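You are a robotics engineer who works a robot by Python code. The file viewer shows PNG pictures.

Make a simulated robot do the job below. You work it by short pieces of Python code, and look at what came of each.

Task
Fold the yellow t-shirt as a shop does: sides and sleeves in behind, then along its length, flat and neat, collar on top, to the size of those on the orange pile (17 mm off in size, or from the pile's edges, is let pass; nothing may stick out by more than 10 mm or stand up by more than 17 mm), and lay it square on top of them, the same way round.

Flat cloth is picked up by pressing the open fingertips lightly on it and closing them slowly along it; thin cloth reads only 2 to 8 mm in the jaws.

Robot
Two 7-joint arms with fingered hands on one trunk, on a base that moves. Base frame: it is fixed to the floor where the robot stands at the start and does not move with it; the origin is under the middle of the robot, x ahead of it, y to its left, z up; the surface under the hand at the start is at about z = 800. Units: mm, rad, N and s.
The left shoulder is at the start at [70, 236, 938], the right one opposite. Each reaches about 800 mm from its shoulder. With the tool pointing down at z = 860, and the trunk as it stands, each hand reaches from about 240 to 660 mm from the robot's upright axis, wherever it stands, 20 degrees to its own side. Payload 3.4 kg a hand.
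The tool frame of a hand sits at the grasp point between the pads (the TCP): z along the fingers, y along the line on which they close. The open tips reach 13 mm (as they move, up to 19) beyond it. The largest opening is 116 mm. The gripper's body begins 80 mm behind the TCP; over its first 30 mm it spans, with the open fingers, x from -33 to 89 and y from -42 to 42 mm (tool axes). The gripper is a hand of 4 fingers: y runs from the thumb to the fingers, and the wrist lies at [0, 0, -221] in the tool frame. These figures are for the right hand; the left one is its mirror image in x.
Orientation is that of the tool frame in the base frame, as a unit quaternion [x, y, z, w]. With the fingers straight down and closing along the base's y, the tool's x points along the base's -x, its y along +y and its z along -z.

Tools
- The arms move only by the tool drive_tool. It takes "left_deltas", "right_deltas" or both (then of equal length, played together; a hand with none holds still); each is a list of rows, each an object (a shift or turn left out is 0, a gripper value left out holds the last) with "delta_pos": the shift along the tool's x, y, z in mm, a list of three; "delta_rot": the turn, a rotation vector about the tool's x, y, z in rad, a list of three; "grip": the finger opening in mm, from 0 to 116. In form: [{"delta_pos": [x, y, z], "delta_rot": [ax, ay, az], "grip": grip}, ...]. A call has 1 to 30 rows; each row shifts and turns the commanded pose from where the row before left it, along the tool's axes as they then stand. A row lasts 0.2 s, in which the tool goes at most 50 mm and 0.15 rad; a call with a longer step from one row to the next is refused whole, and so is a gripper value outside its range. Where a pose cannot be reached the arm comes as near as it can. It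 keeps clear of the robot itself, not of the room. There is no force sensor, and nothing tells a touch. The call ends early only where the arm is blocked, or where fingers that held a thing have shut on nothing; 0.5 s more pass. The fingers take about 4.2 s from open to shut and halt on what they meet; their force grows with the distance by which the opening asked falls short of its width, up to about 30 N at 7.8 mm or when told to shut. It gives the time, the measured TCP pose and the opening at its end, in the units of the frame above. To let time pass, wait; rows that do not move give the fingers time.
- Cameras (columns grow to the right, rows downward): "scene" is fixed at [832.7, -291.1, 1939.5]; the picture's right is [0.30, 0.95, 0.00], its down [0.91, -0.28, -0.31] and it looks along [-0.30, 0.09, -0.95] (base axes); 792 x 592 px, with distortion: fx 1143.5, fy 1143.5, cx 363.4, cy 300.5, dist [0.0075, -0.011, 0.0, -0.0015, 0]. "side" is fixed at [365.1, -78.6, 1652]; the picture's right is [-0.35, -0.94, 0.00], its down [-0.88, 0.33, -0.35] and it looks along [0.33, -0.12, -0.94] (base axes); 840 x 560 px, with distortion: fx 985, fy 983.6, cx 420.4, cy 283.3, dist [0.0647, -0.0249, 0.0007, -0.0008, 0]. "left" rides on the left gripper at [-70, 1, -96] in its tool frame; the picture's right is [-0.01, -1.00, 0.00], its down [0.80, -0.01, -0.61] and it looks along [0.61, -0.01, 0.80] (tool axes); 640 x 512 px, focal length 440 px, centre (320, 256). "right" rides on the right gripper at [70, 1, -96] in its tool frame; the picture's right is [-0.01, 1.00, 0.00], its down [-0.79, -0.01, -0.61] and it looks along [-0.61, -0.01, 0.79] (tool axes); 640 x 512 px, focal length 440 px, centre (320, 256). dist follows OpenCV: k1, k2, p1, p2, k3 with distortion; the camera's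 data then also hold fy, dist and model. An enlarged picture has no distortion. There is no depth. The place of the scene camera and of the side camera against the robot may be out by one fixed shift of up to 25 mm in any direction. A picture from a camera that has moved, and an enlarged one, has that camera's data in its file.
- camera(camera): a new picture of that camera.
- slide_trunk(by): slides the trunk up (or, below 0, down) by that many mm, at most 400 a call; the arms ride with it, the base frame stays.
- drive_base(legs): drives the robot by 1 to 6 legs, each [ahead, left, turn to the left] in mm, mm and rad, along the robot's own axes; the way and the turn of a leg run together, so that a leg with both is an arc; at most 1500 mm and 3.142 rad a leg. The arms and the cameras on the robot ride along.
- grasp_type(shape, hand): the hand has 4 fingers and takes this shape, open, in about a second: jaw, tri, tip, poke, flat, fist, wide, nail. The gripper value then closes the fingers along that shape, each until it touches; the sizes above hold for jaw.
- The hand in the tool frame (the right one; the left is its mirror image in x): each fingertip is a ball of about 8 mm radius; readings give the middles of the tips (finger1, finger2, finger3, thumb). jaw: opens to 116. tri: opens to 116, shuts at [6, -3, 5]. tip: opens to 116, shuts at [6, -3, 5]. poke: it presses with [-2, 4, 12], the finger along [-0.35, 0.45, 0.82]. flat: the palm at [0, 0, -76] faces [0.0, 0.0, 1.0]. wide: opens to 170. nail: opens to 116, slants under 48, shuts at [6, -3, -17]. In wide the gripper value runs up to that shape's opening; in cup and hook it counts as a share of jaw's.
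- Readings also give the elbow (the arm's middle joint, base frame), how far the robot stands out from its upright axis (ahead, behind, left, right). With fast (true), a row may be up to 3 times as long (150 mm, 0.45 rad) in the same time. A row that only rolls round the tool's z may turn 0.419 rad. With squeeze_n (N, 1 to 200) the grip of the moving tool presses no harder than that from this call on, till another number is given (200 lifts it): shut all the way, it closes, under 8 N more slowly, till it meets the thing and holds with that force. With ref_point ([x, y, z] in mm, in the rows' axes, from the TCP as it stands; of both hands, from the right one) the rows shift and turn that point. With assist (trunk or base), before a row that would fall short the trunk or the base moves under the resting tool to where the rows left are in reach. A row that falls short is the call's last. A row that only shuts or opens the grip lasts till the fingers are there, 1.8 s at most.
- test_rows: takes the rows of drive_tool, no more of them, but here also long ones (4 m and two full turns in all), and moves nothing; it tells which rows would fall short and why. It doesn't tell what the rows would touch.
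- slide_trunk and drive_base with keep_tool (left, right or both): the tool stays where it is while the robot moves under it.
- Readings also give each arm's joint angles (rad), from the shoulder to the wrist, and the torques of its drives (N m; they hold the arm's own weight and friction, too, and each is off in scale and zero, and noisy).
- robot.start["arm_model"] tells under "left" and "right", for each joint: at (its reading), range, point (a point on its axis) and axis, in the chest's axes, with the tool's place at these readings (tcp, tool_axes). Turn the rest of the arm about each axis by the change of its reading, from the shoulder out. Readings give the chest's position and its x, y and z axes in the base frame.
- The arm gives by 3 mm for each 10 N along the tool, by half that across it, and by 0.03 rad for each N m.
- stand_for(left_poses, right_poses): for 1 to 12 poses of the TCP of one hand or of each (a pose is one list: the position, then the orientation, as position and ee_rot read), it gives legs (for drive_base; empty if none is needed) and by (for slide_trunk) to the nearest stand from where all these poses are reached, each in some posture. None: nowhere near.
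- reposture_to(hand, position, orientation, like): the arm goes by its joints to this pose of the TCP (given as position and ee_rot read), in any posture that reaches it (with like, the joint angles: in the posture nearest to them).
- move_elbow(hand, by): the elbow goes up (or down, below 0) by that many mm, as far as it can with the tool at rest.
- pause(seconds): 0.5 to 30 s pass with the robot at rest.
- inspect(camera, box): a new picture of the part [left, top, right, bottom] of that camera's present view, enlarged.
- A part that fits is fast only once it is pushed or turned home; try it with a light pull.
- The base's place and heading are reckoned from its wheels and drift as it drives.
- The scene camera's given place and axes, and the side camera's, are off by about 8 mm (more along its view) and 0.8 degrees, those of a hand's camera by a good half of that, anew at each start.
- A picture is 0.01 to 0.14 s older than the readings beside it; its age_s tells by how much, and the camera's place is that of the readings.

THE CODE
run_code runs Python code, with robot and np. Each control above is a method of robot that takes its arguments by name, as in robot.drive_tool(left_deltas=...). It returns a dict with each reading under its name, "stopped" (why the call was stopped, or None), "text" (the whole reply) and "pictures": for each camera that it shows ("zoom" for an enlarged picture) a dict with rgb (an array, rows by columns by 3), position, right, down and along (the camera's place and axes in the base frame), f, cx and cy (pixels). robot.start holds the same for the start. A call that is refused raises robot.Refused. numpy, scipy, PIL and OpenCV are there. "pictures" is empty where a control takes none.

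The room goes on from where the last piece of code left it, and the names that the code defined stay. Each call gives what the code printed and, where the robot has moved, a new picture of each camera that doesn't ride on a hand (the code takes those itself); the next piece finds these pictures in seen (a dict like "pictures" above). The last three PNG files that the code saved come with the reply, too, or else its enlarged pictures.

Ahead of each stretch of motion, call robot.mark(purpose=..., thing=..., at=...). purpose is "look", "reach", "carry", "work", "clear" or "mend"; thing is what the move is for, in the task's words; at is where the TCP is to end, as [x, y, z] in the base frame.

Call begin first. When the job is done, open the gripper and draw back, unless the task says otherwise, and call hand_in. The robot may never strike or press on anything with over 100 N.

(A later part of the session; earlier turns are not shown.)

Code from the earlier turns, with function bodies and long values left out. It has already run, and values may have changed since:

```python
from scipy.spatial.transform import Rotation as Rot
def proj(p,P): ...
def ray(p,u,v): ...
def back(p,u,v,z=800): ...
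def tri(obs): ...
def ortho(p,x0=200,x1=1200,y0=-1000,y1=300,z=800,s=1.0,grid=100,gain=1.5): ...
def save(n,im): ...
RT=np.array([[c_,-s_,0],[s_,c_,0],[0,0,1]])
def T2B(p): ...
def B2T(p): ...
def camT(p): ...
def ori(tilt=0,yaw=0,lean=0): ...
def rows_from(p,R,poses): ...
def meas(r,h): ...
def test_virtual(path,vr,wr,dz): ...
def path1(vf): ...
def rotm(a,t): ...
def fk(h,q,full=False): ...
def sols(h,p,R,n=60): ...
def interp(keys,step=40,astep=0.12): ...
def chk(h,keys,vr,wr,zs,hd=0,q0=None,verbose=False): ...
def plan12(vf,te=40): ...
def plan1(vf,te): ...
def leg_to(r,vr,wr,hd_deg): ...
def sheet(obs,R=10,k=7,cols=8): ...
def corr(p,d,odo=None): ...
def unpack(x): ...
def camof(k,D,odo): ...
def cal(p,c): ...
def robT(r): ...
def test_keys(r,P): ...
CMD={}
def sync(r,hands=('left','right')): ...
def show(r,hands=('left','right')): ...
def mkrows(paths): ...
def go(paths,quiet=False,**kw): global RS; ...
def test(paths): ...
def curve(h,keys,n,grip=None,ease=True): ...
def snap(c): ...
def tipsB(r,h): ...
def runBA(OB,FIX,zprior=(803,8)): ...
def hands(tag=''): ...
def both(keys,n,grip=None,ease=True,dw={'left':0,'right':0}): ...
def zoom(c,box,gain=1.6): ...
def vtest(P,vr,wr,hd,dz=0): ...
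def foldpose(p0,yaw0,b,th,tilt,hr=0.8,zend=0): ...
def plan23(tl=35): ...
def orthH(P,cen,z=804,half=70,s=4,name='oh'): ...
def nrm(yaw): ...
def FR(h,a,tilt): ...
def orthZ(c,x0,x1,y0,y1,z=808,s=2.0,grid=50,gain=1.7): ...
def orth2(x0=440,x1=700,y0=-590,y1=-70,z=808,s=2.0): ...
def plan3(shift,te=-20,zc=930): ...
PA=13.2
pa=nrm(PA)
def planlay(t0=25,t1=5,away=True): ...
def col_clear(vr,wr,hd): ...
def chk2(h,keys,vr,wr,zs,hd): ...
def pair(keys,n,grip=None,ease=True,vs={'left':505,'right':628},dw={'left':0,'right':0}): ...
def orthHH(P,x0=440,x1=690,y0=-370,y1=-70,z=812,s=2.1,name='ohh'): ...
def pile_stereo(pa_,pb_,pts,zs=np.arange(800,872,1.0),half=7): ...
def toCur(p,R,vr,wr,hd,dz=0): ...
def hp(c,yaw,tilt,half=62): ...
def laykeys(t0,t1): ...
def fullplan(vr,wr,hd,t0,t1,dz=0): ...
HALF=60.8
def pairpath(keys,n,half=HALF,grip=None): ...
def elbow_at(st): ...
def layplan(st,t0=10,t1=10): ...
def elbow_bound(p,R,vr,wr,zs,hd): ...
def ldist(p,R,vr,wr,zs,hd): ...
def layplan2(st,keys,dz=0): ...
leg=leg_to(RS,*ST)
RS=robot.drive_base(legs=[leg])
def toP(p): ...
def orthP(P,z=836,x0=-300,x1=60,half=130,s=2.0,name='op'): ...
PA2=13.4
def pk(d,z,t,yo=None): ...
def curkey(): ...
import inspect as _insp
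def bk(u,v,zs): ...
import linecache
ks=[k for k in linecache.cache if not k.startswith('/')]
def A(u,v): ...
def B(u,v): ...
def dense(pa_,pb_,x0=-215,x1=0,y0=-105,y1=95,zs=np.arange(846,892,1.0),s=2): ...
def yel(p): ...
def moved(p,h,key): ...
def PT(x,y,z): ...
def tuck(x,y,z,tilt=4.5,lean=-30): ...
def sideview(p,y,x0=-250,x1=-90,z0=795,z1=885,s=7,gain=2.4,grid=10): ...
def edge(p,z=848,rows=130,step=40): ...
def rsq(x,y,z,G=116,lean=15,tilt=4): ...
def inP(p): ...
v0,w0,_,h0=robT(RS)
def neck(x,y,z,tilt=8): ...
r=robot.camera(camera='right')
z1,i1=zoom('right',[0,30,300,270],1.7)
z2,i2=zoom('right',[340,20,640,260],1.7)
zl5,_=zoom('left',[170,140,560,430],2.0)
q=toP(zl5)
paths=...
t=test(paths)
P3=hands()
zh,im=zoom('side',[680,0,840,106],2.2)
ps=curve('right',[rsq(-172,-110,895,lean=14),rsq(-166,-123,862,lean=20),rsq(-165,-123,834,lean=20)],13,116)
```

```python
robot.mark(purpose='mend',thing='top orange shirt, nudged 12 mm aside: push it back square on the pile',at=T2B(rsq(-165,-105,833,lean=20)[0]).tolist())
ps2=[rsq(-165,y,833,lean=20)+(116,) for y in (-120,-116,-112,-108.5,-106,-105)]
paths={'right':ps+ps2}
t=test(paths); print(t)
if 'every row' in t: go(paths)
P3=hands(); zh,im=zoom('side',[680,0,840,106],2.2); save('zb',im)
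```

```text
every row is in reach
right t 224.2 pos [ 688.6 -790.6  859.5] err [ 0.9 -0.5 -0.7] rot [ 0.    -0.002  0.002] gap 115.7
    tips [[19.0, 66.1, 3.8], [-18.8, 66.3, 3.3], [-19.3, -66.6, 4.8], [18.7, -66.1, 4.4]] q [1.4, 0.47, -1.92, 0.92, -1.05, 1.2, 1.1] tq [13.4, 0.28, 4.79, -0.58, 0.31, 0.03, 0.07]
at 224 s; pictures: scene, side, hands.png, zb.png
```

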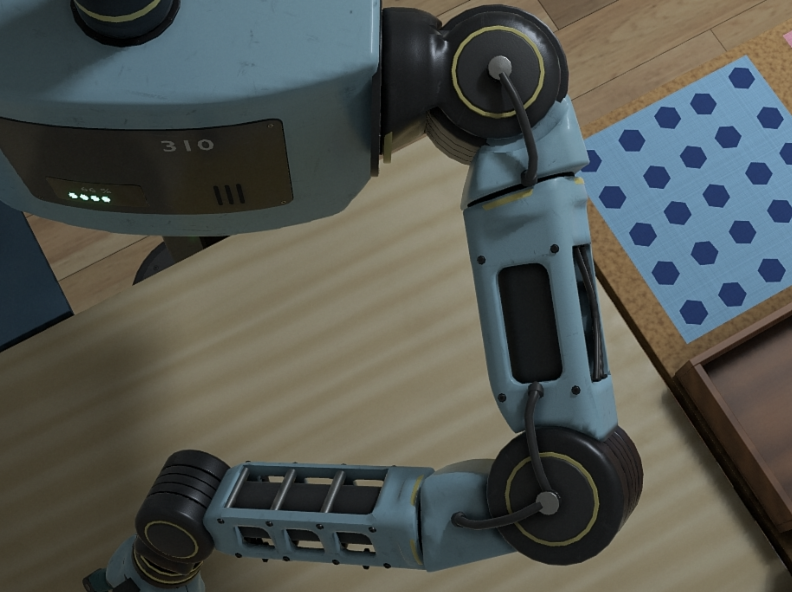

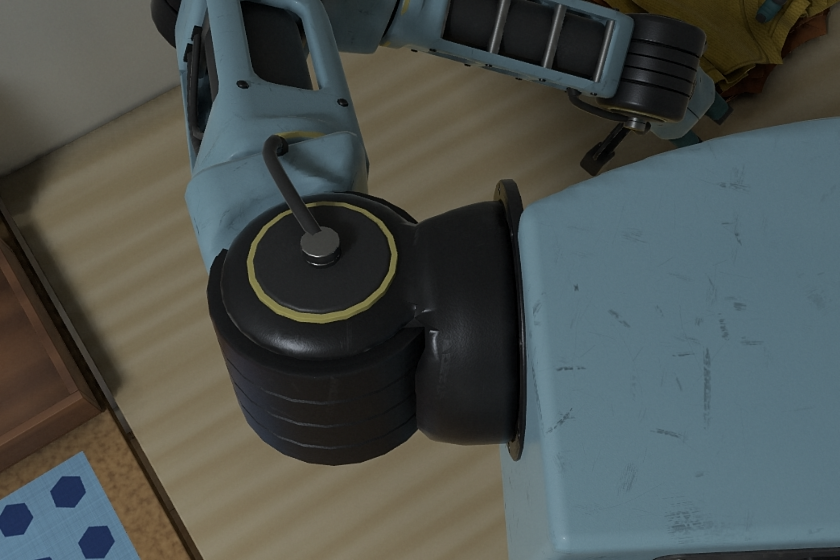

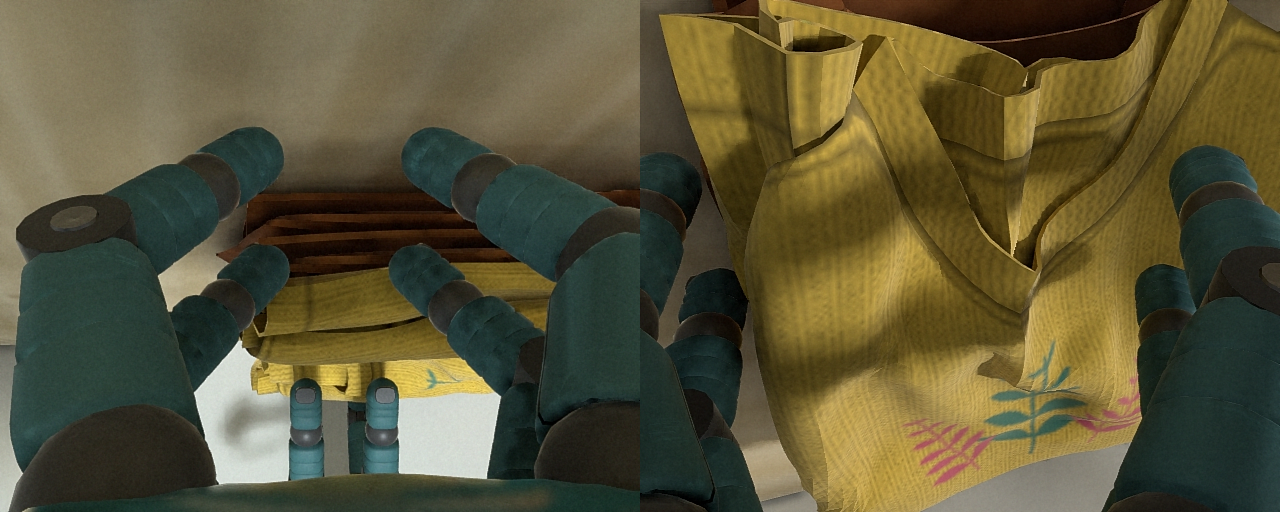

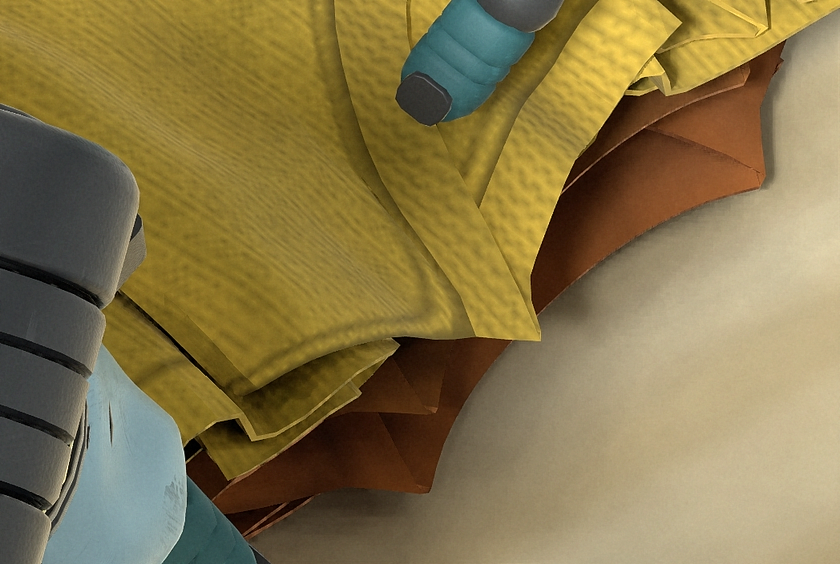

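```python
YO=-10
K0=hp(*pk(-24,903,19),HALF)
robot.mark(purpose='mend',thing='yellow t-shirt, bunched at the collar: take it by the length fold to refold it',at=T2B(K0['left'][0]).tolist())
pr=[rsq(-165,y,z,lean=20)+(116,) for y,z in ((-110,834),(-117,840),(-120,855))]
CM0=dict(CMD); CMD['right']=pr[-1][:2]
pr+=curve('right',[rsq(-160,-115,893,lean=12),(PT(-95,-66,925),ori(12,PA-42)),K0['right']],19,28)
CMD.update(CM0)
pl=curve('left',[tuck(-165,122,885,6,-24),(PT(-85,85,920),ori(14,PA,-8)),K0['left']],22,28)
paths={'right':pr,'left':pl}
print([round(min((q[0]+q[1]@np.array(c))[1] for c in ([89,15,-96],[89,-15,-96],[33,74,-100],[-33,74,-100],[33,-74,-100],[-33,-74,-100]))) for q in pr])
t=test(paths); print(t)
if 'every row' in t: go(paths)
P3=hands(); zh,im=zoom('side',[600,0,840,160],2.2); save('zb',im)
orthP([P3['left'],P3['right']],z=864,x0=-140,x1=50,half=130,s=2.3)
```

```text
[-905, -911, -914, -907, -899, -894, -892, -890, -885, -880, -873, -869, -870, -872, -876, -878, -878, -878, -879, -880, -880, -880]
every row is in reach
right t 229.7 pos [ 833.7 -783.   903.1] err [ 0.7 -0.1  0.1] rot [ 0.006 -0.001 -0.002] gap 27.5
    tips [[18.9, 20.4, 3.8], [-18.8, 21.2, 4.3], [-18.9, -20.5, 4.0], [17.9, -21.7, 5.4]] q [1.42, 0.19, -1.83, 0.69, -1.33, 0.95, -0.31] tq [14.78, -0.06, 3.86, -0.8, -0.07, -0.46, 0.09]
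left t 229.7 pos [ 805.1 -664.4  902.1] err [ 0.2  0.2 -0.9] rot [ 0.001  0.002 -0.003] gap 27.8
    tips [[-19.6, 22.4, 4.2], [19.2, 21.5, 4.8], [19.3, -22.5, 3.9], [-17.5, -21.6, 4.4]] q [1.42, -0.19, -1.88, 0.74, -1.8, 1.33, 1.78] tq [15.28, -1.09, 3.48, -0.71, -0.45, 0.15, -0.03]
at 230 s; pictures: scene, side, hands.png, zb.png, op.png
```

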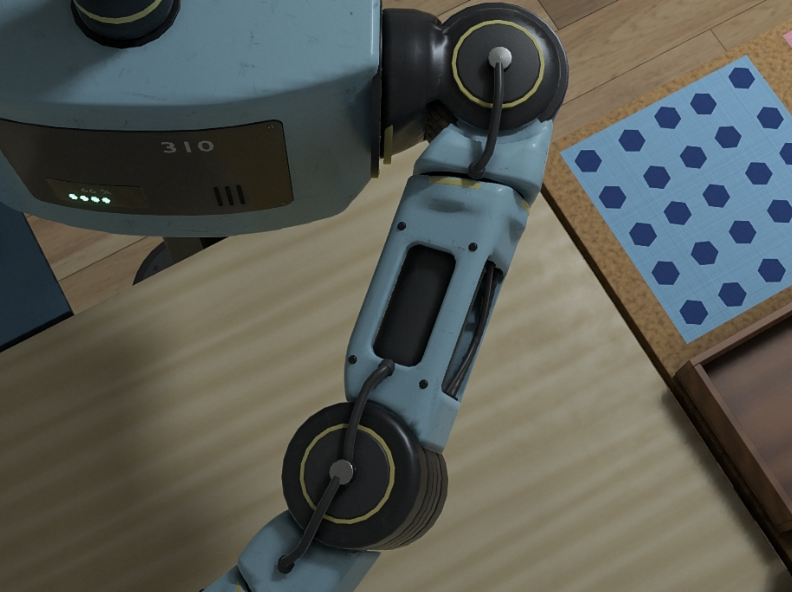

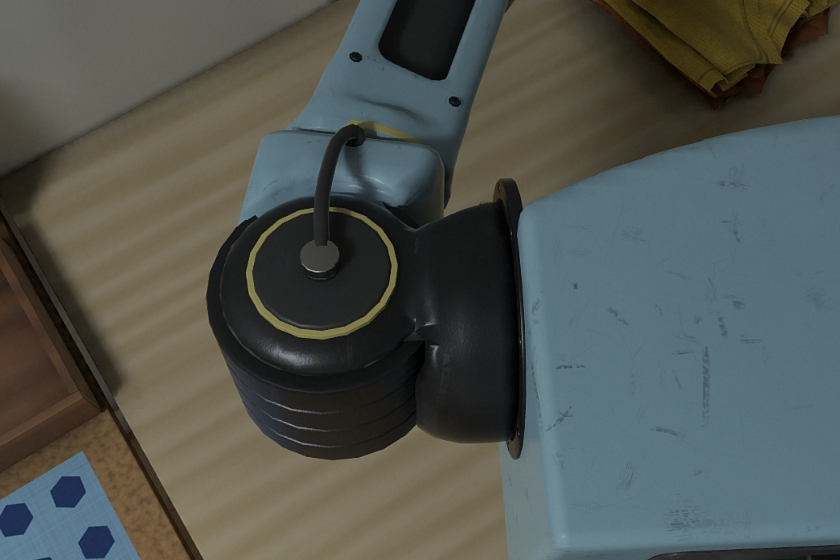

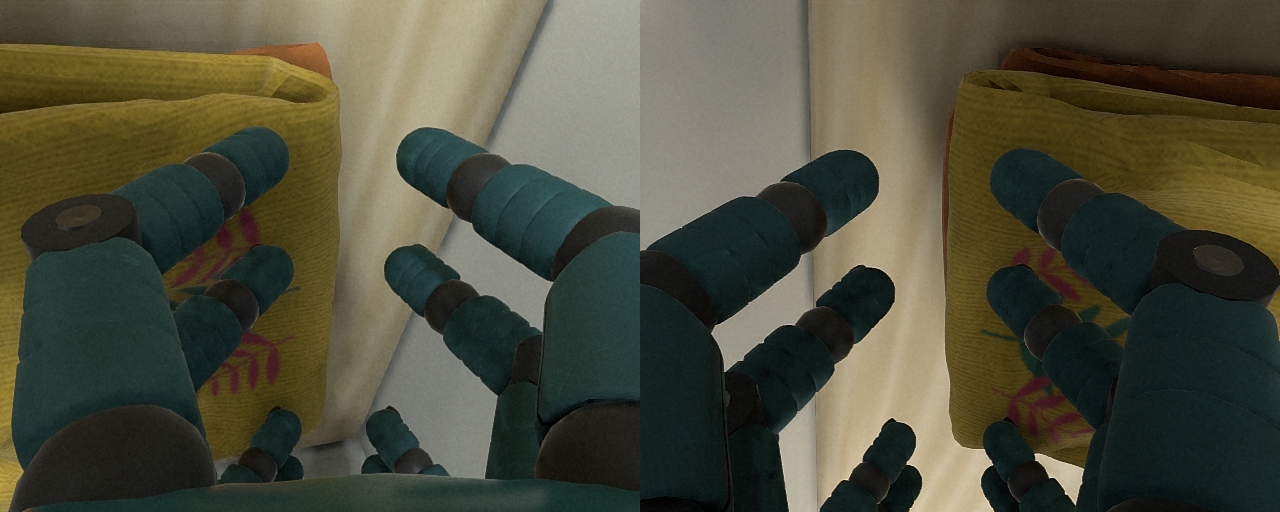

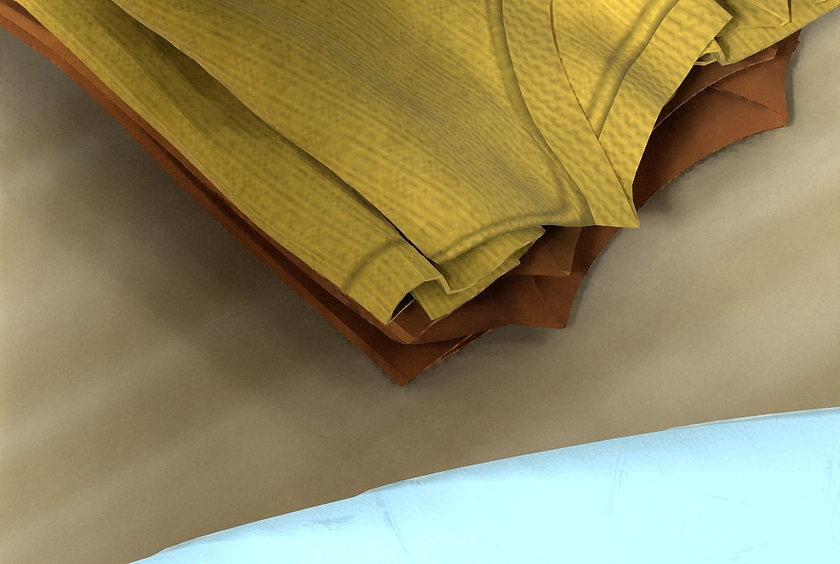

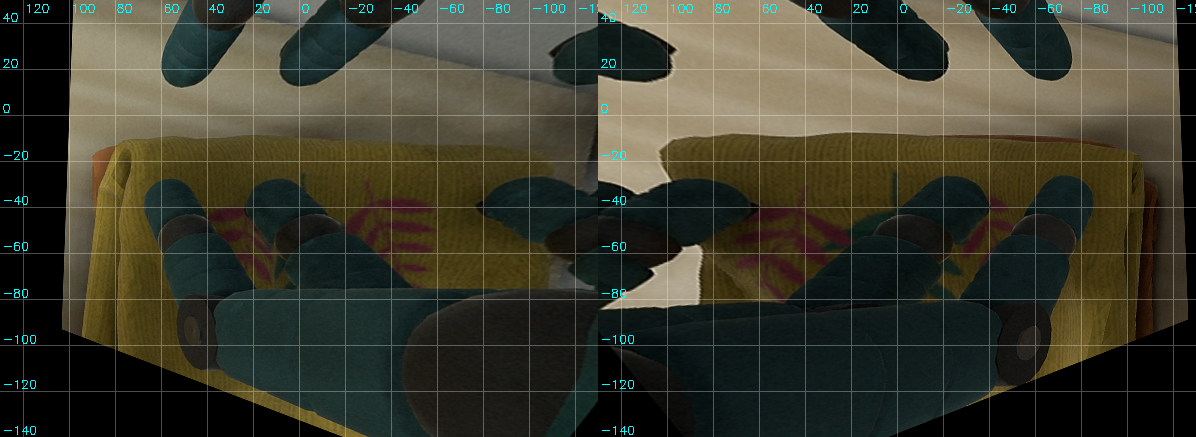

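```python
YO=-12
def both(d,z,t,g=None,dr=-2.5):
    k=hp(*pk(d,z,t),HALF); return {'left':k['left']+(g,),'right':(k['right'][0]+pa*dr,k['right'][1],g)}
def seq(rows): 
    B_=[both(*r) for r in rows]; return {h:[b[h] for b in B_] for h in ('left','right')}
down=seq([(-24,898,18.5,28),(-24,890,18,28),(-24,882,17.5,28),(-24,877,17,28),(-24,874.5,17,28)])
shut=seq([(-24,873.5,17,0),(-24,872.3,17,0),(-24,871,17,0),(-24,870,17,0),(-24,869.5,17,0),(-24,869.4,17,0),(-24,869.5,17,0),(-24,869.6,17,0)])
t=test({h:down[h]+shut[h] for h in down}); print(t)
if 'every row' in t:
    go(down); P3=hands('a')
    go(shut); P3=hands('b')
    go(seq([(-24,873,17),(-26,880,17),(-30,890,17),(-38,902,17)])); P3=hands()
```

```text
every row is in reach
left t 231.9 pos [ 805.3 -665.9  874.2] err [ 0.   0.6 -0.3] rot [-0.    -0.    -0.002] gap 27.5
    tips [[-19.5, 22.2, 5.2], [20.2, 22.6, 4.0], [19.3, -22.5, 3.9], [-17.5, -21.6, 4.4]] q [1.35, -0.25, -1.88, 0.59, -1.79, 1.27, 1.71] tq [14.94, -1.23, 2.74, -0.33, -0.48, 0.3, -0.04]
right t 231.9 pos [ 832.1 -785.8  874.8] err [ 1.1 -0.4  0.3] rot [ 0.002 -0.     0.   ] gap 27.5
    tips [[18.9, 20.4, 3.8], [-19.0, 21.5, 3.5], [-18.9, -20.5, 4.0], [17.9, -21.7, 5.4]] q [1.35, 0.08, -1.82, 0.46, -1.31, 0.98, -0.43] tq [14.18, -0.36, 3.18, -0.96, -0.05, -0.32, 0.08]
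left t 234.1 pos [ 805.7 -666.   869.2] err [ 0.4  0.5 -0.4] rot [-0.    -0.    -0.002] gap 0.0
    tips [[-19.1, 10.3, 5.5], [19.1, 9.7, 5.1], [19.3, -4.3, 4.9], [-18.3, -6.1, 5.4]] q [1.33, -0.26, -1.88, 0.55, -1.79, 1.26, 1.69] tq [13.66, -1.28, 2.83, -0.51, -0.25, 0.19, 0.04]
right t 234.1 pos [ 831.8 -786.1  869.8] err [ 0.8 -0.7  0.2] rot [ 0.002 -0.     0.   ] gap 0.0
    tips [[18.8, 10.2, 4.6], [-19.0, 4.7, 4.6], [-19.2, -4.0, 5.8], [17.8, 1.1, 4.1]] q [1.33, 0.06, -1.81, 0.42, -1.3, 0.98, -0.45] tq [13.53, -0.7, 2.7, -0.8, -0.03, -0.33, 0.07]
left t 235.6 pos [ 792.  -668.8  901. ] err [ 0.4  0.9 -1. ] rot [-0.    -0.    -0.002] gap 0.0
    tips [[-19.1, 10.3, 5.5], [19.1, 9.7, 5.1], [19.3, -4.3, 4.9], [-18.3, -6.1, 5.4]] q [1.42, -0.2, -1.86, 0.75, -1.78, 1.33, 1.79] tq [14.7, -1.62, 3.86, -0.59, -0.4, 0.2, -0.03]
right t 235.6 pos [ 817.3 -788.5  902.4] err [-0.1  0.1  0.4] rot [ 0.001 -0.002 -0.002] gap 0.0
    tips [[19.5, 9.4, 4.0], [-18.3, 6.1, 4.6], [-18.6, -5.0, 4.9], [17.8, -2.8, 2.8]] q [1.44, 0.26, -1.85, 0.79, -1.36, 0.97, -0.26] tq [13.9, -0.61, 4.56, -1.18, 0.02, -0.3, 0.03]
at 236 s; pictures: scene, side, handsa.png, handsb.png, hands.png
```

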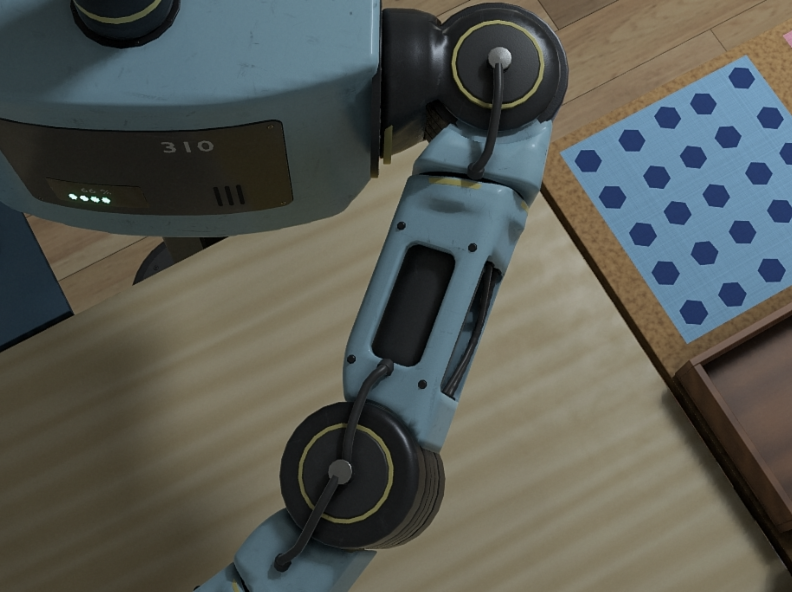

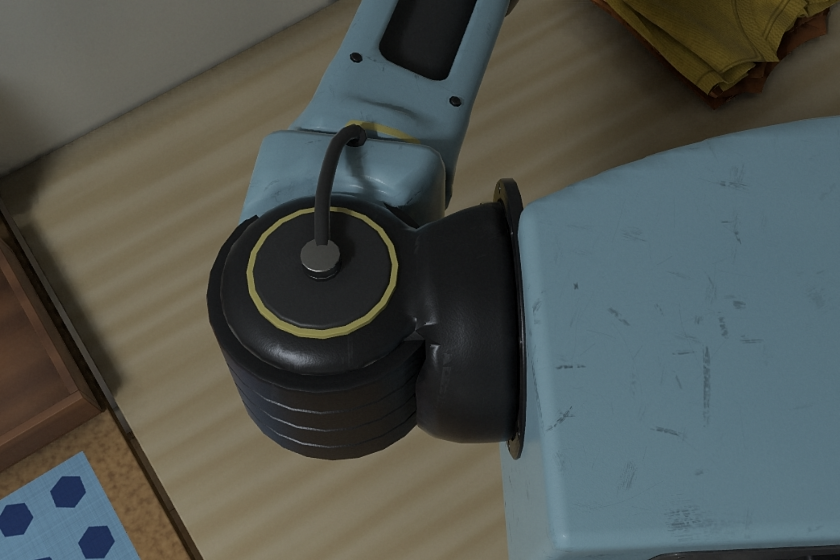

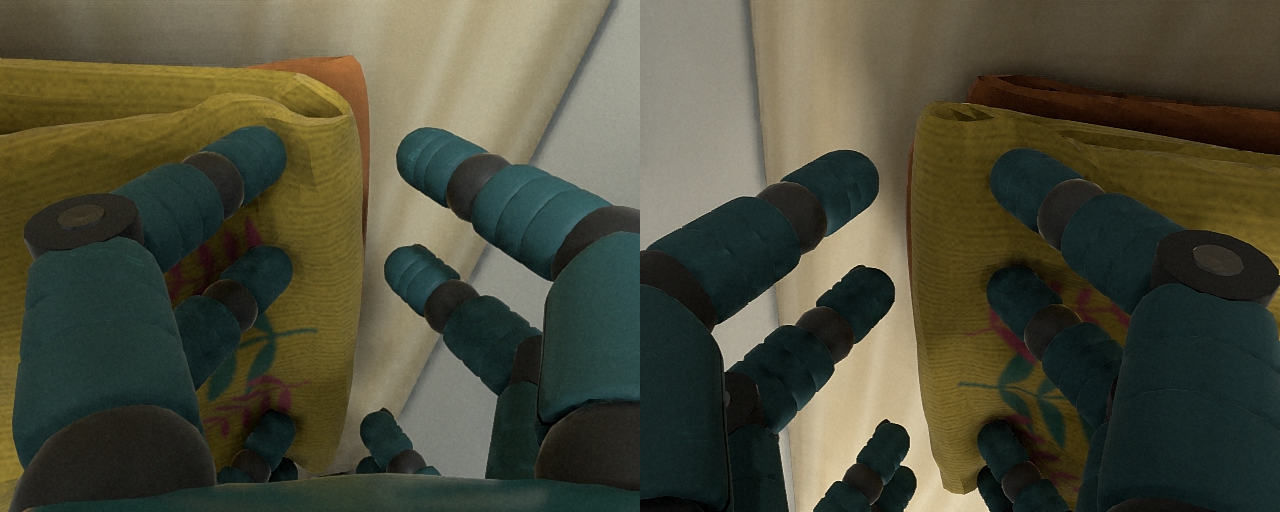

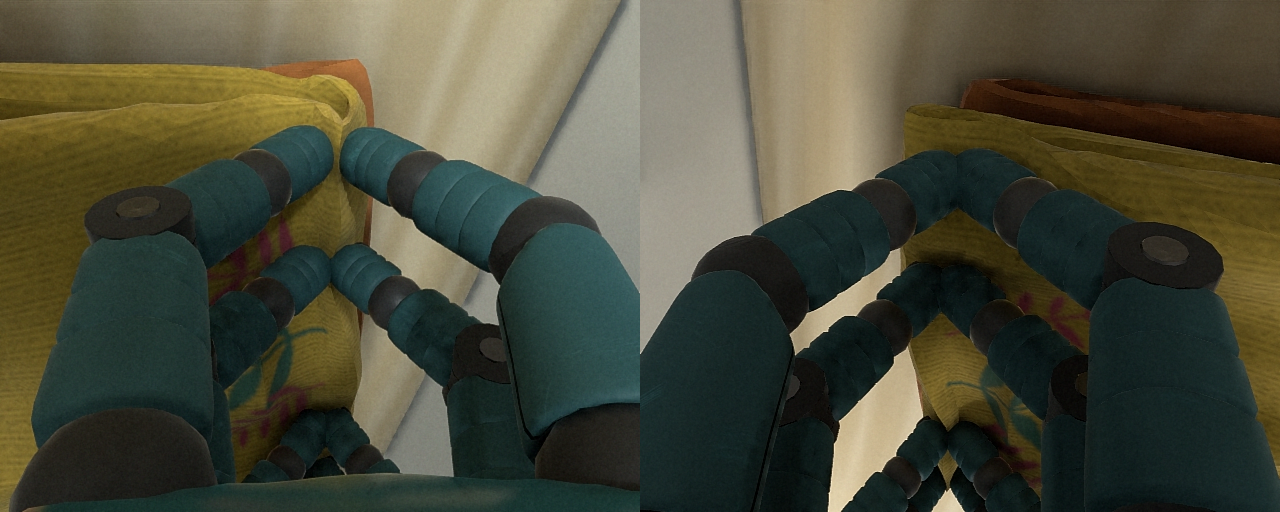

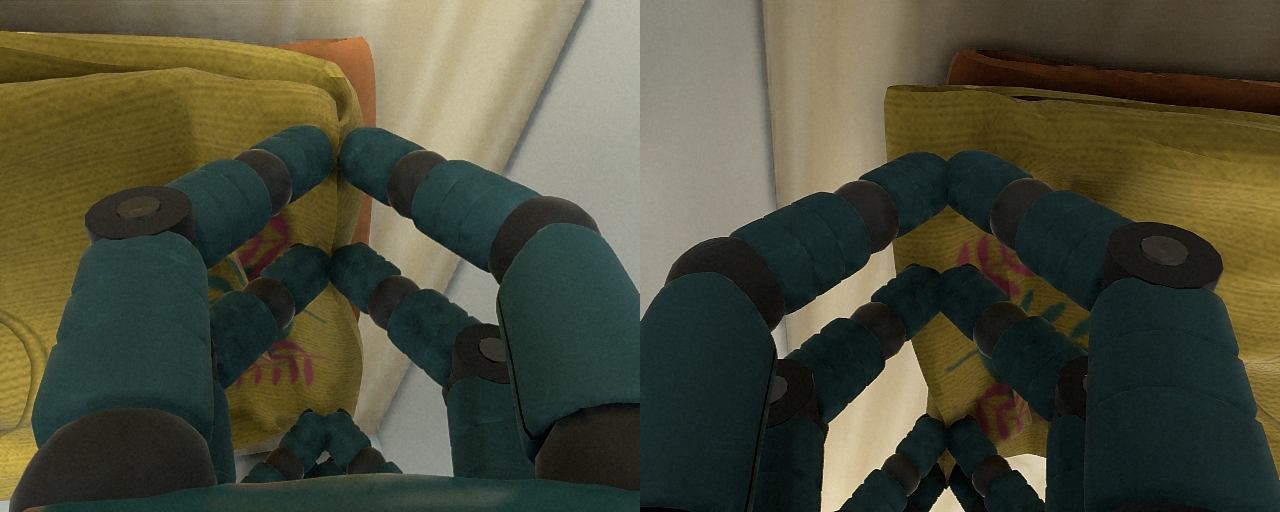

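```python
zl,il=zoom('left',[220,60,440,330],2.0); zr,ir=zoom('right',[220,70,460,400],2.6)
save('zz',np.hstack([il,ir]))
Lp=toP(P3['left']); Rp=toP(P3['right'])
for r in pile_stereo(Lp,Rp,[(-30,-40),(-40,-40),(-45,-50),(-30,-20),(-25,-5),(-50,-60)],zs=np.arange(845,890,0.5),half=9): print(r)
print('corner',tri([(Lp,328,440),(Rp,248,88)]), [back(Rp,247,120,z).round(0) for z in (855,865)])
```

```text
(-30, -40, 870.5, 0.25)
(-40, -40, 868.0, 0.33)
(-45, -50, 868.5, 0.41)
(-30, -20, 888.0, 0.42)
(-25, -5, 887.0, 0.37)
(-50, -60, 865.5, 0.38)
corner (array([ -24.579, -105.867,  876.409]), [5.587550121989455, 5.587550121989451]) [array([ -6., -87., 855.]), array([-11., -91., 865.])]
at 237 s; pictures: zz.png
```

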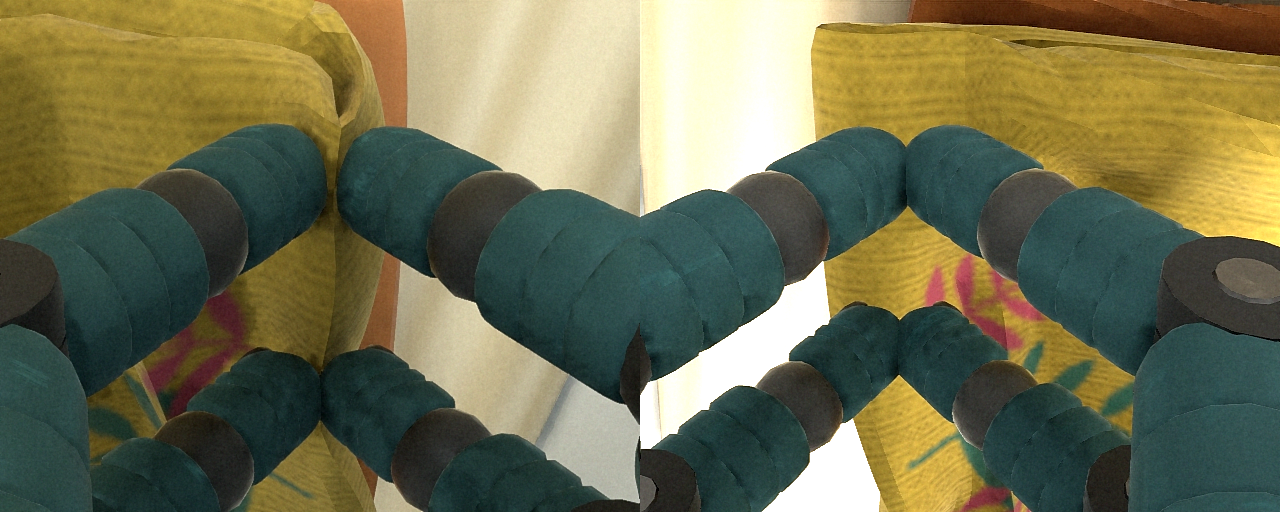

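```python
def both(d,z,t,g=None,dr=-3,dz=-5):
    k=hp(*pk(d,z,t),HALF); return {'left':k['left']+(g,),'right':(k['right'][0]+pa*dr+[0,0,dz],k['right'][1],g)}
down=seq([(-35,897,17,None,-3,-1),(-30,889,17,None,-3,-2),(-26,882,17,None,-3,-3),(-25,880,17,30,-3,-3),(-25,881,17,30,-3,-3),(-25,882,17,30),(-25,882.1,17,30),(-25,882,17,30),(-25,880,17,30),(-25,876,17,30),(-25,872,17,30),(-25,869.5,17,30)])
t=test(down); print(t)
if 'every row' in t:
    go(down); P3=hands()
```

```text
every row is in reach
left t 239.6 pos [ 803.2 -665.5  870.6] err [-1.1  1.3  1.1] rot [-0.    -0.    -0.002] gap 31.0
    tips [[-19.7, 21.9, 3.3], [19.7, 21.6, 4.5], [19.0, -23.4, 3.5], [-18.2, -23.7, 3.4]] q [1.34, -0.26, -1.88, 0.57, -1.8, 1.26, 1.7] tq [12.47, -1.13, 2.44, -1.22, -0.2, 0.2, -0.03]
right t 239.6 pos [ 829.  -786.3  868. ] err [-0.5 -0.5  3.5] rot [ 0.004  0.001 -0.001] gap 30.2
    tips [[18.7, 20.8, 3.3], [-18.4, 22.2, 3.9], [-19.5, -24.2, 5.2], [18.2, -23.4, 4.5]] q [1.32, 0.05, -1.8, 0.4, -1.3, 0.98, -0.47] tq [10.46, -1.75, 2.52, -0.36, 0.18, -0.41, 0.09]
at 240 s; pictures: scene, side, hands.png
```

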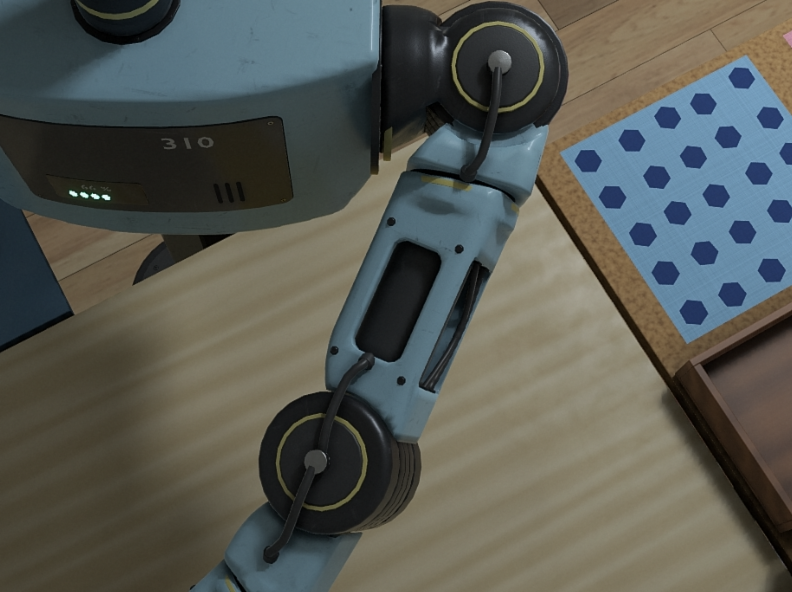

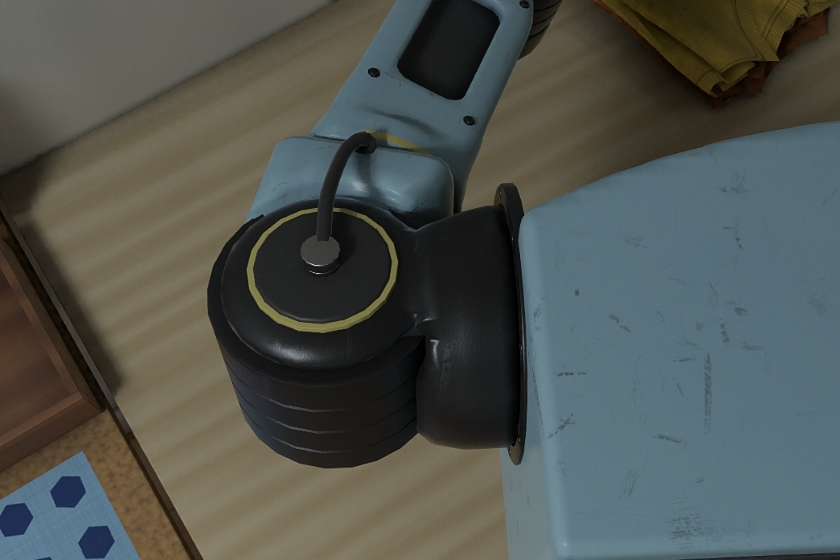

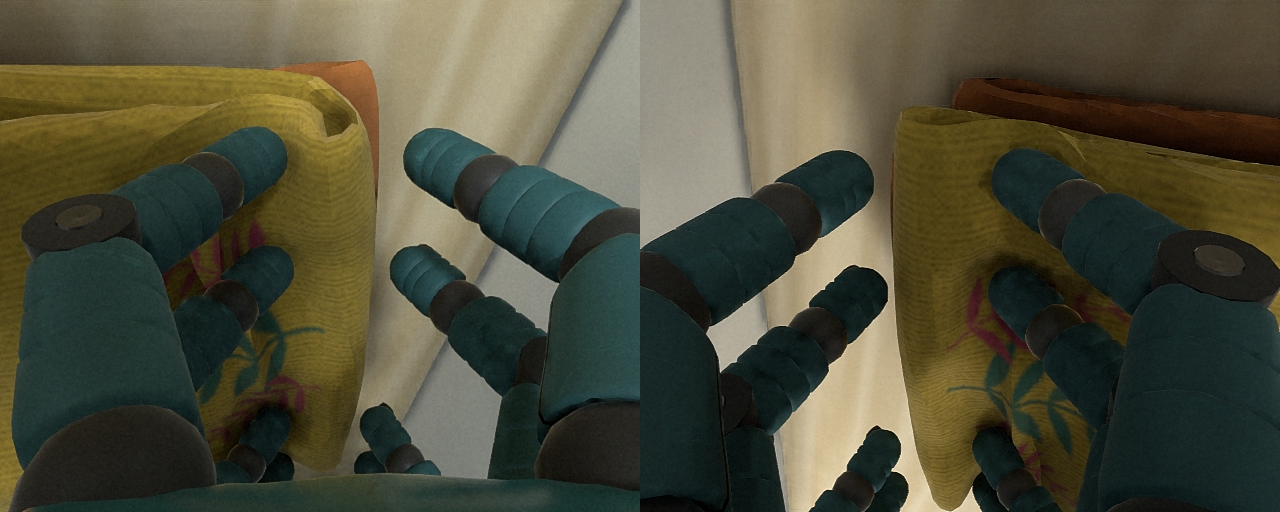

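```python
Lr=[(-25,871.3,0),(-25,870.3,0),(-25,869.3,0),(-25,868.4,0),(-25,867.6,0),(-25,867.2,0),(-25,867.1,0),(-25,867.2,0),(-25,870,0),(-26,877,0),(-28,886,0),(-30,895,0),(-31,900,0)]
paths={'left':[both(d,z,17,g)['left'] for d,z,g in Lr],'right':[both(-25,z,17,30,-3,0)['right'] for z in [867,868.5]+[869]*11]}
t=test(paths); print(t)
if 'every row' in t:
    go(paths); P3=hands()
```

```text
every row is in reach
left t 245.1 pos [ 798.2 -667.3  899.7] err [-0.3  0.9 -0.3] rot [-0.    -0.    -0.004] gap 0.0
    tips [[-18.9, 9.2, 5.9], [18.3, 5.6, 6.1], [18.5, -9.8, 5.7], [-17.9, -8.0, 4.0]] q [1.41, -0.2, -1.86, 0.72, -1.78, 1.33, 1.76] tq [15.47, -1.25, 3.73, -1.62, -0.46, 0.46, -0.02]
right t 245.1 pos [ 830.5 -785.8  870. ] err [ 0.9 -0.   1. ] rot [ 0.004  0.001 -0.001] gap 30.9
    tips [[18.9, 23.4, 4.9], [-18.9, 23.5, 4.6], [-19.5, -24.2, 5.2], [18.2, -23.4, 4.5]] q [1.33, 0.07, -1.8, 0.44, -1.31, 0.98, -0.44] tq [13.08, -0.05, 2.31, -1.01, -0.2, -0.46, 0.05]
at 245 s; pictures: scene, side, hands.png
```

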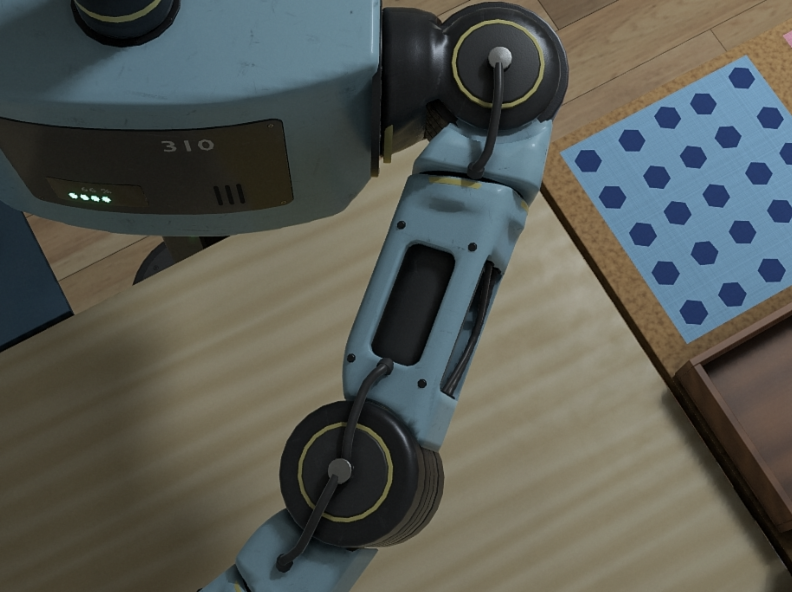

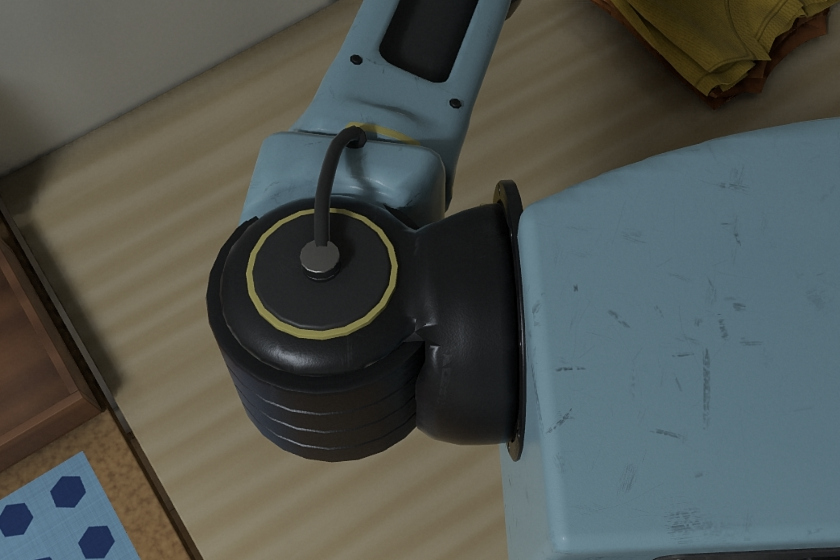

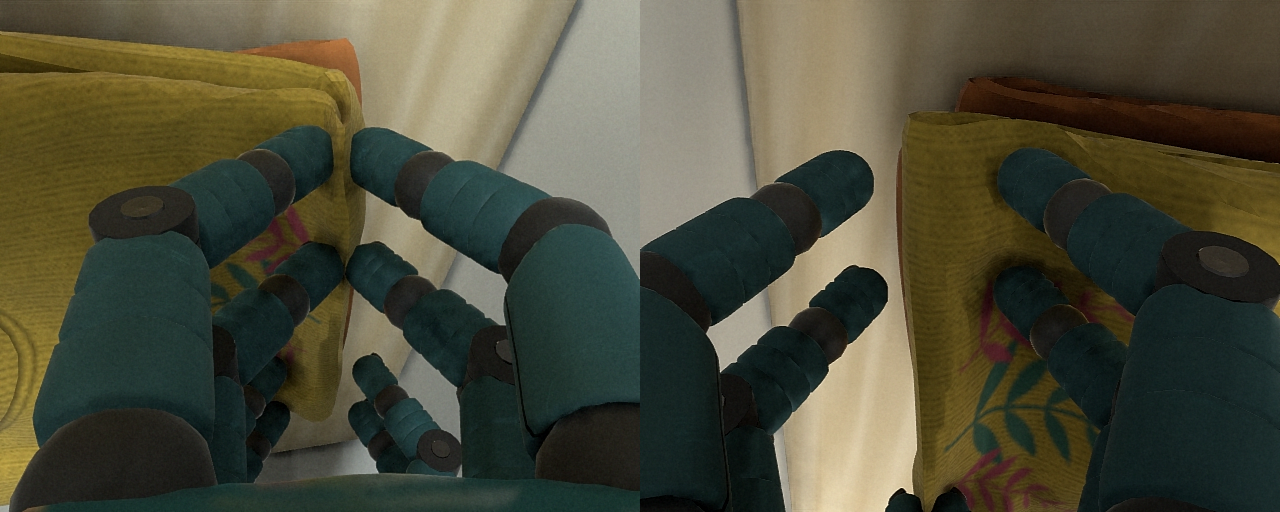

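```python
Rr=[(-25,869,30),(-25,868.9,30),(-25,868.3,0),(-25,867.4,0),(-25,866.5,0),(-25,865.6,0),(-25,865,0),(-25,864.8,0),(-25,864.7,0),(-25,864.8,0),(-25,868,0),(-26,876,0),(-28,887,0),(-31,898,0),(-33,906,0)]
Lz=[(-32,905),(-33,910)]+[(-33,912)]*13
paths={'left':[both(d,z,17,0)['left'] for d,z in Lz],'right':[both(d,z,17,g,-3,0)['right'] for d,z,g in Rr]}
t=test(paths); print(t)
if 'every row' in t:
    go(paths); P3=hands()
```

```text
every row is in reach
left t 248.7 pos [ 796.7 -667.   911.8] err [ 0.2  1.5 -0.2] rot [-0.    -0.    -0.004] gap 0.0
    tips [[-18.9, 9.2, 5.9], [18.3, 5.6, 6.1], [18.5, -9.8, 5.7], [-17.9, -8.0, 4.0]] q [1.44, -0.18, -1.85, 0.77, -1.78, 1.35, 1.78] tq [14.99, -1.69, 3.79, -1.17, -0.5, 0.19, 0.01]
right t 248.7 pos [ 821.3 -787.8  906.3] err [-0.4 -0.2  0.3] rot [ 0.001 -0.002  0.   ] gap 0.0
    tips [[19.5, 11.7, 5.5], [-18.4, 11.2, 4.6], [-18.9, -7.8, 4.2], [17.2, -5.2, 4.8]] q [1.44, 0.24, -1.84, 0.76, -1.36, 0.98, -0.28] tq [14.86, 0.1, 4.64, -0.89, 0.0, -0.35, 0.07]
at 249 s; pictures: scene, side, hands.png
```

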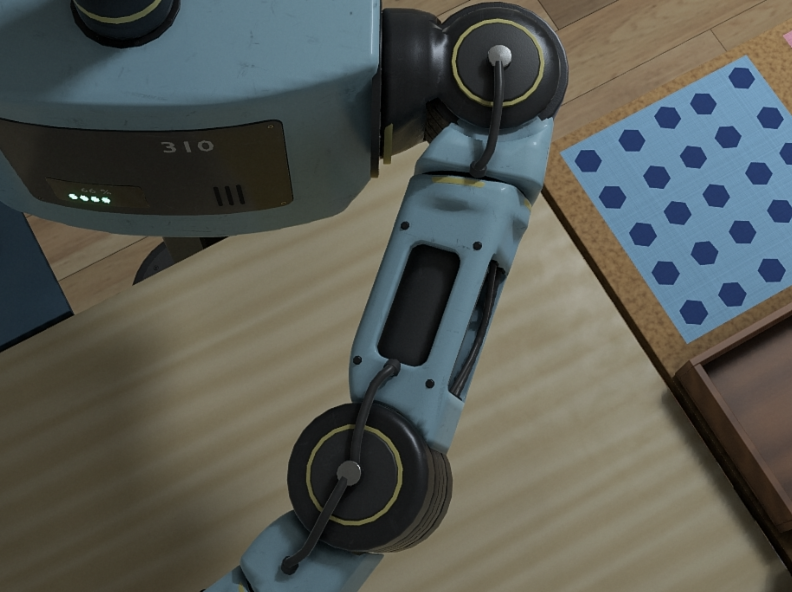

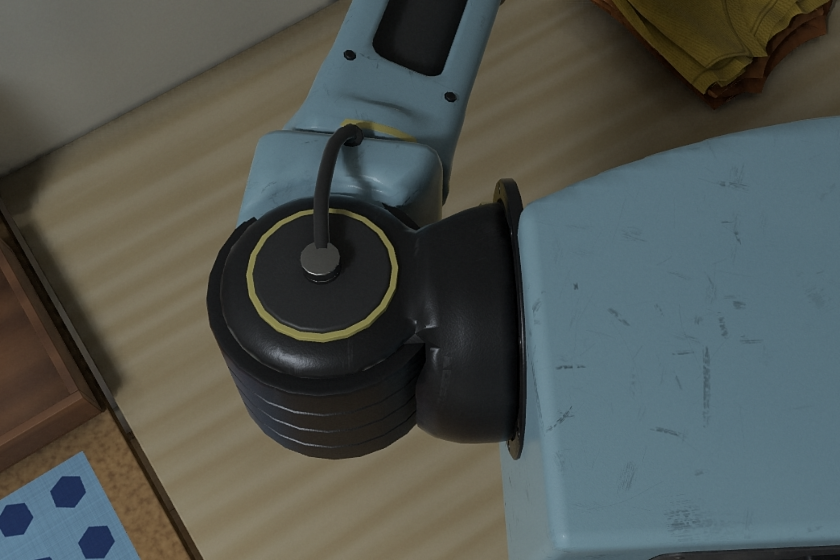

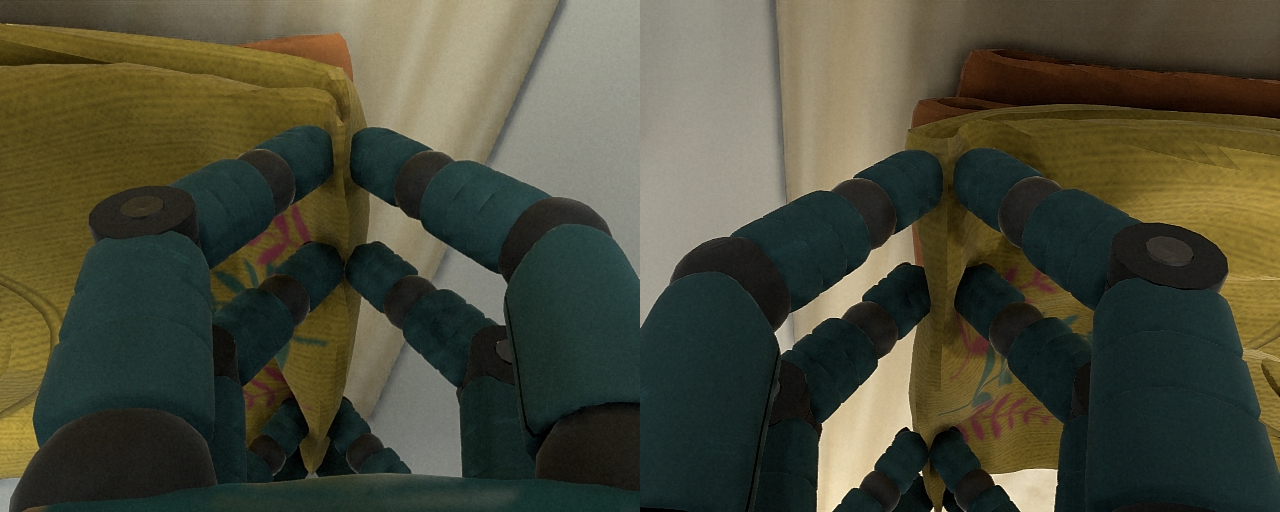

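```python
def vplan(st,keys,dz=0,wc=None,half=HALF):
    P={'left':[],'right':[]}
    for v,z,t in keys:
        k=hp([v,st[1] if wc is None else wc,z],0,t,half)
        for h in P: P[h].append(toCur(*k[h],*st,dz))
    return P
def sf(st,keys,dz=0):
    P=vplan(st,keys,dz); 
    from scipy.spatial.transform import Rotation as Rr_
    def pose(p,R): return list(T2B(p))+list(Rr_.from_matrix(RT@R).as_quat())
    return P
pre={h:[hp(*k,HALF)[h] for k in (pk(-103,960,14),pk(-170,1035,9),pk(-235,1090,6))] for h in ('left','right')}
for v0_ in (150,182,215):
  for dz in (0,-70):
    st=(v0_,-330,0); c=v0_-182
    keys=[(640+c,1090,6),(780+c,1060,14),(800+c,1020,15),(700+c,900,5),(620+c,840,-8),(720+c,870,0),(785+c,825,4),(720+c,960,4),(600+c,1010,0),(480+c,930,-5),(400+c,835,-10),(400+c,816,0)]
    P=vplan(st,keys,dz); t=test({h:pre[h]+P[h] for h in P}); print(st,dz,t[:520]); print()
```

```text
(150, -330, 0) 0 every row is in reach

(150, -330, 0) -70 every row is in reach

(182, -330, 0) 0 every row is in reach

(182, -330, 0) -70 every row is in reach

(215, -330, 0) 0 every row is in reach

(215, -330, 0) -70 every row is in reach
at 249 s; pictures: scene, side
```

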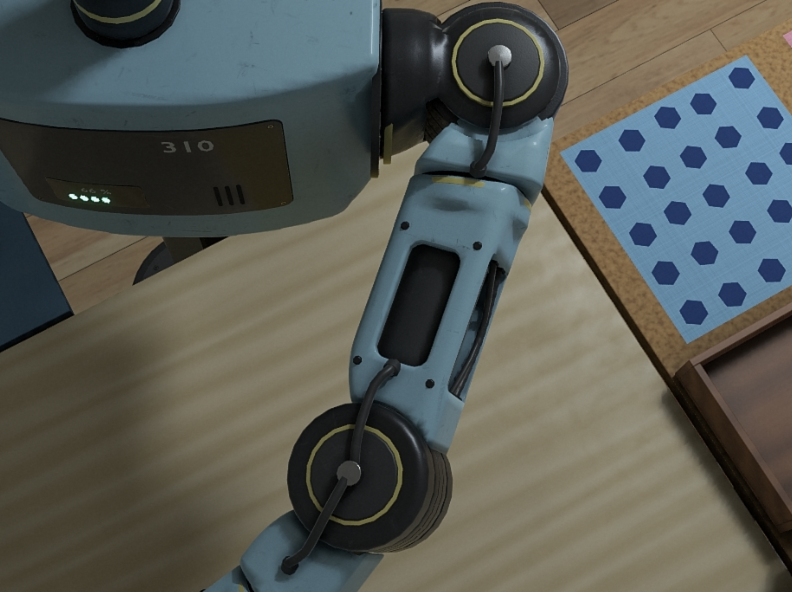

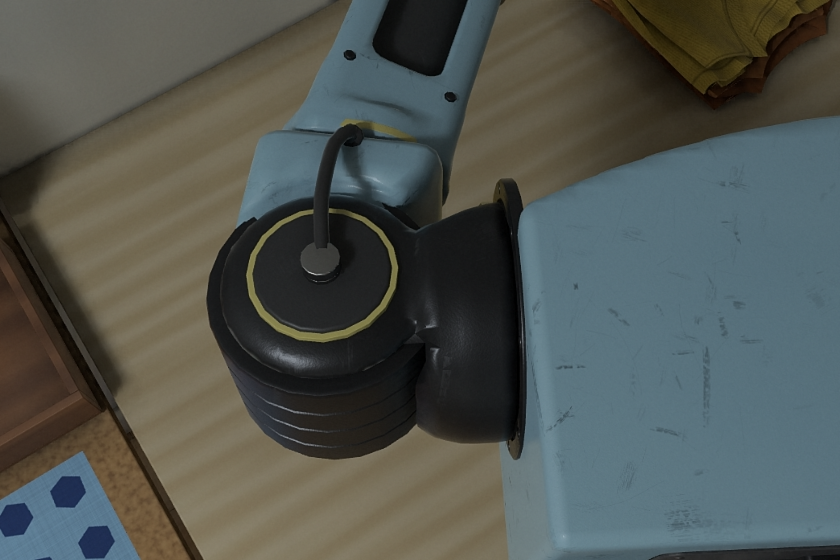

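```python
robot.mark(purpose='mend',thing='yellow t-shirt, carry it back to the free table to refold it',at=T2B([625,-280,840]).tolist())
c,y,t_=curkey(); print(c,y,t_)
k0=((CMD['left'][0]+CMD['right'][0])/2,PA2,17)
paths=pairpath([k0,pk(-95,968,14),pk(-160,1040,9),pk(-215,1100,6)],14)
t=test(paths); print(t)
ST2=(200,-340,0)
leg=leg_to(RS,*ST2); print(leg)
v0,w0,_,h0=robT(RS)
for f in (.25,.5,.75,1):
    th=leg[2]*f; V=np.array([[np.sin(th),-(1-np.cos(th))],[1-np.cos(th),np.sin(th)]])/leg[2]; d=Rot.from_euler('z',h0,degrees=True).as_matrix()[:2,:2]@(V@leg[:2])
    print(f,(v0+d[0]).round(),(w0+d[1]).round(),col_clear(v0+d[0],w0+d[1],h0+np.degrees(th)))
if 'every row' in t:
    go(paths); print(B2T(RS['right_elbow']))
    P3=hands(); zh,im=zoom('side',[600,0,840,160],2.2); save('zb',im)
```

```text
[ 809.152 -728.061  909.   ] 11.986626432620469 17.000000000000007
every row is in reach
[-110.55328916169475, -8.457522446446577, 0.5256754979953026]
0.25 282.0 -350.0 (78, 127)
0.5 255.0 -343.0 (122, 118)
0.75 228.0 -340.0 (166, 107)
1 200.0 -340.0 (209, 94)
left t 252.5 pos [ 618.6 -709.3 1099.5] err [-0.7  0.9 -0.5] rot [ 0.002  0.    -0.003] gap 0.0
    tips [[-18.9, 9.2, 5.9], [18.3, 5.6, 6.1], [18.0, -8.4, 6.2], [-17.9, -8.0, 4.0]] q [1.74, -0.3, -1.53, 1.0, -1.52, 1.7, 2.06] tq [12.88, 0.68, 4.86, -0.6, -0.23, 0.14, 0.02]
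right t 252.5 pos [ 646.1 -828.6 1099.6] err [-1.4 -0.1 -0.4] rot [-0.001 -0.005  0.001] gap 0.0
    tips [[19.5, 11.7, 5.5], [-18.4, 11.2, 4.6], [-18.9, -7.8, 4.2], [17.2, -5.2, 4.8]] q [1.98, 0.85, -1.9, 1.61, -1.3, 1.44, -0.05] tq [11.02, -2.12, 6.39, -1.84, -0.11, -0.25, 0.09]
[ 316.46  -858.113 1320.   ]
at 254 s; pictures: scene, side, hands.png, zb.png
```

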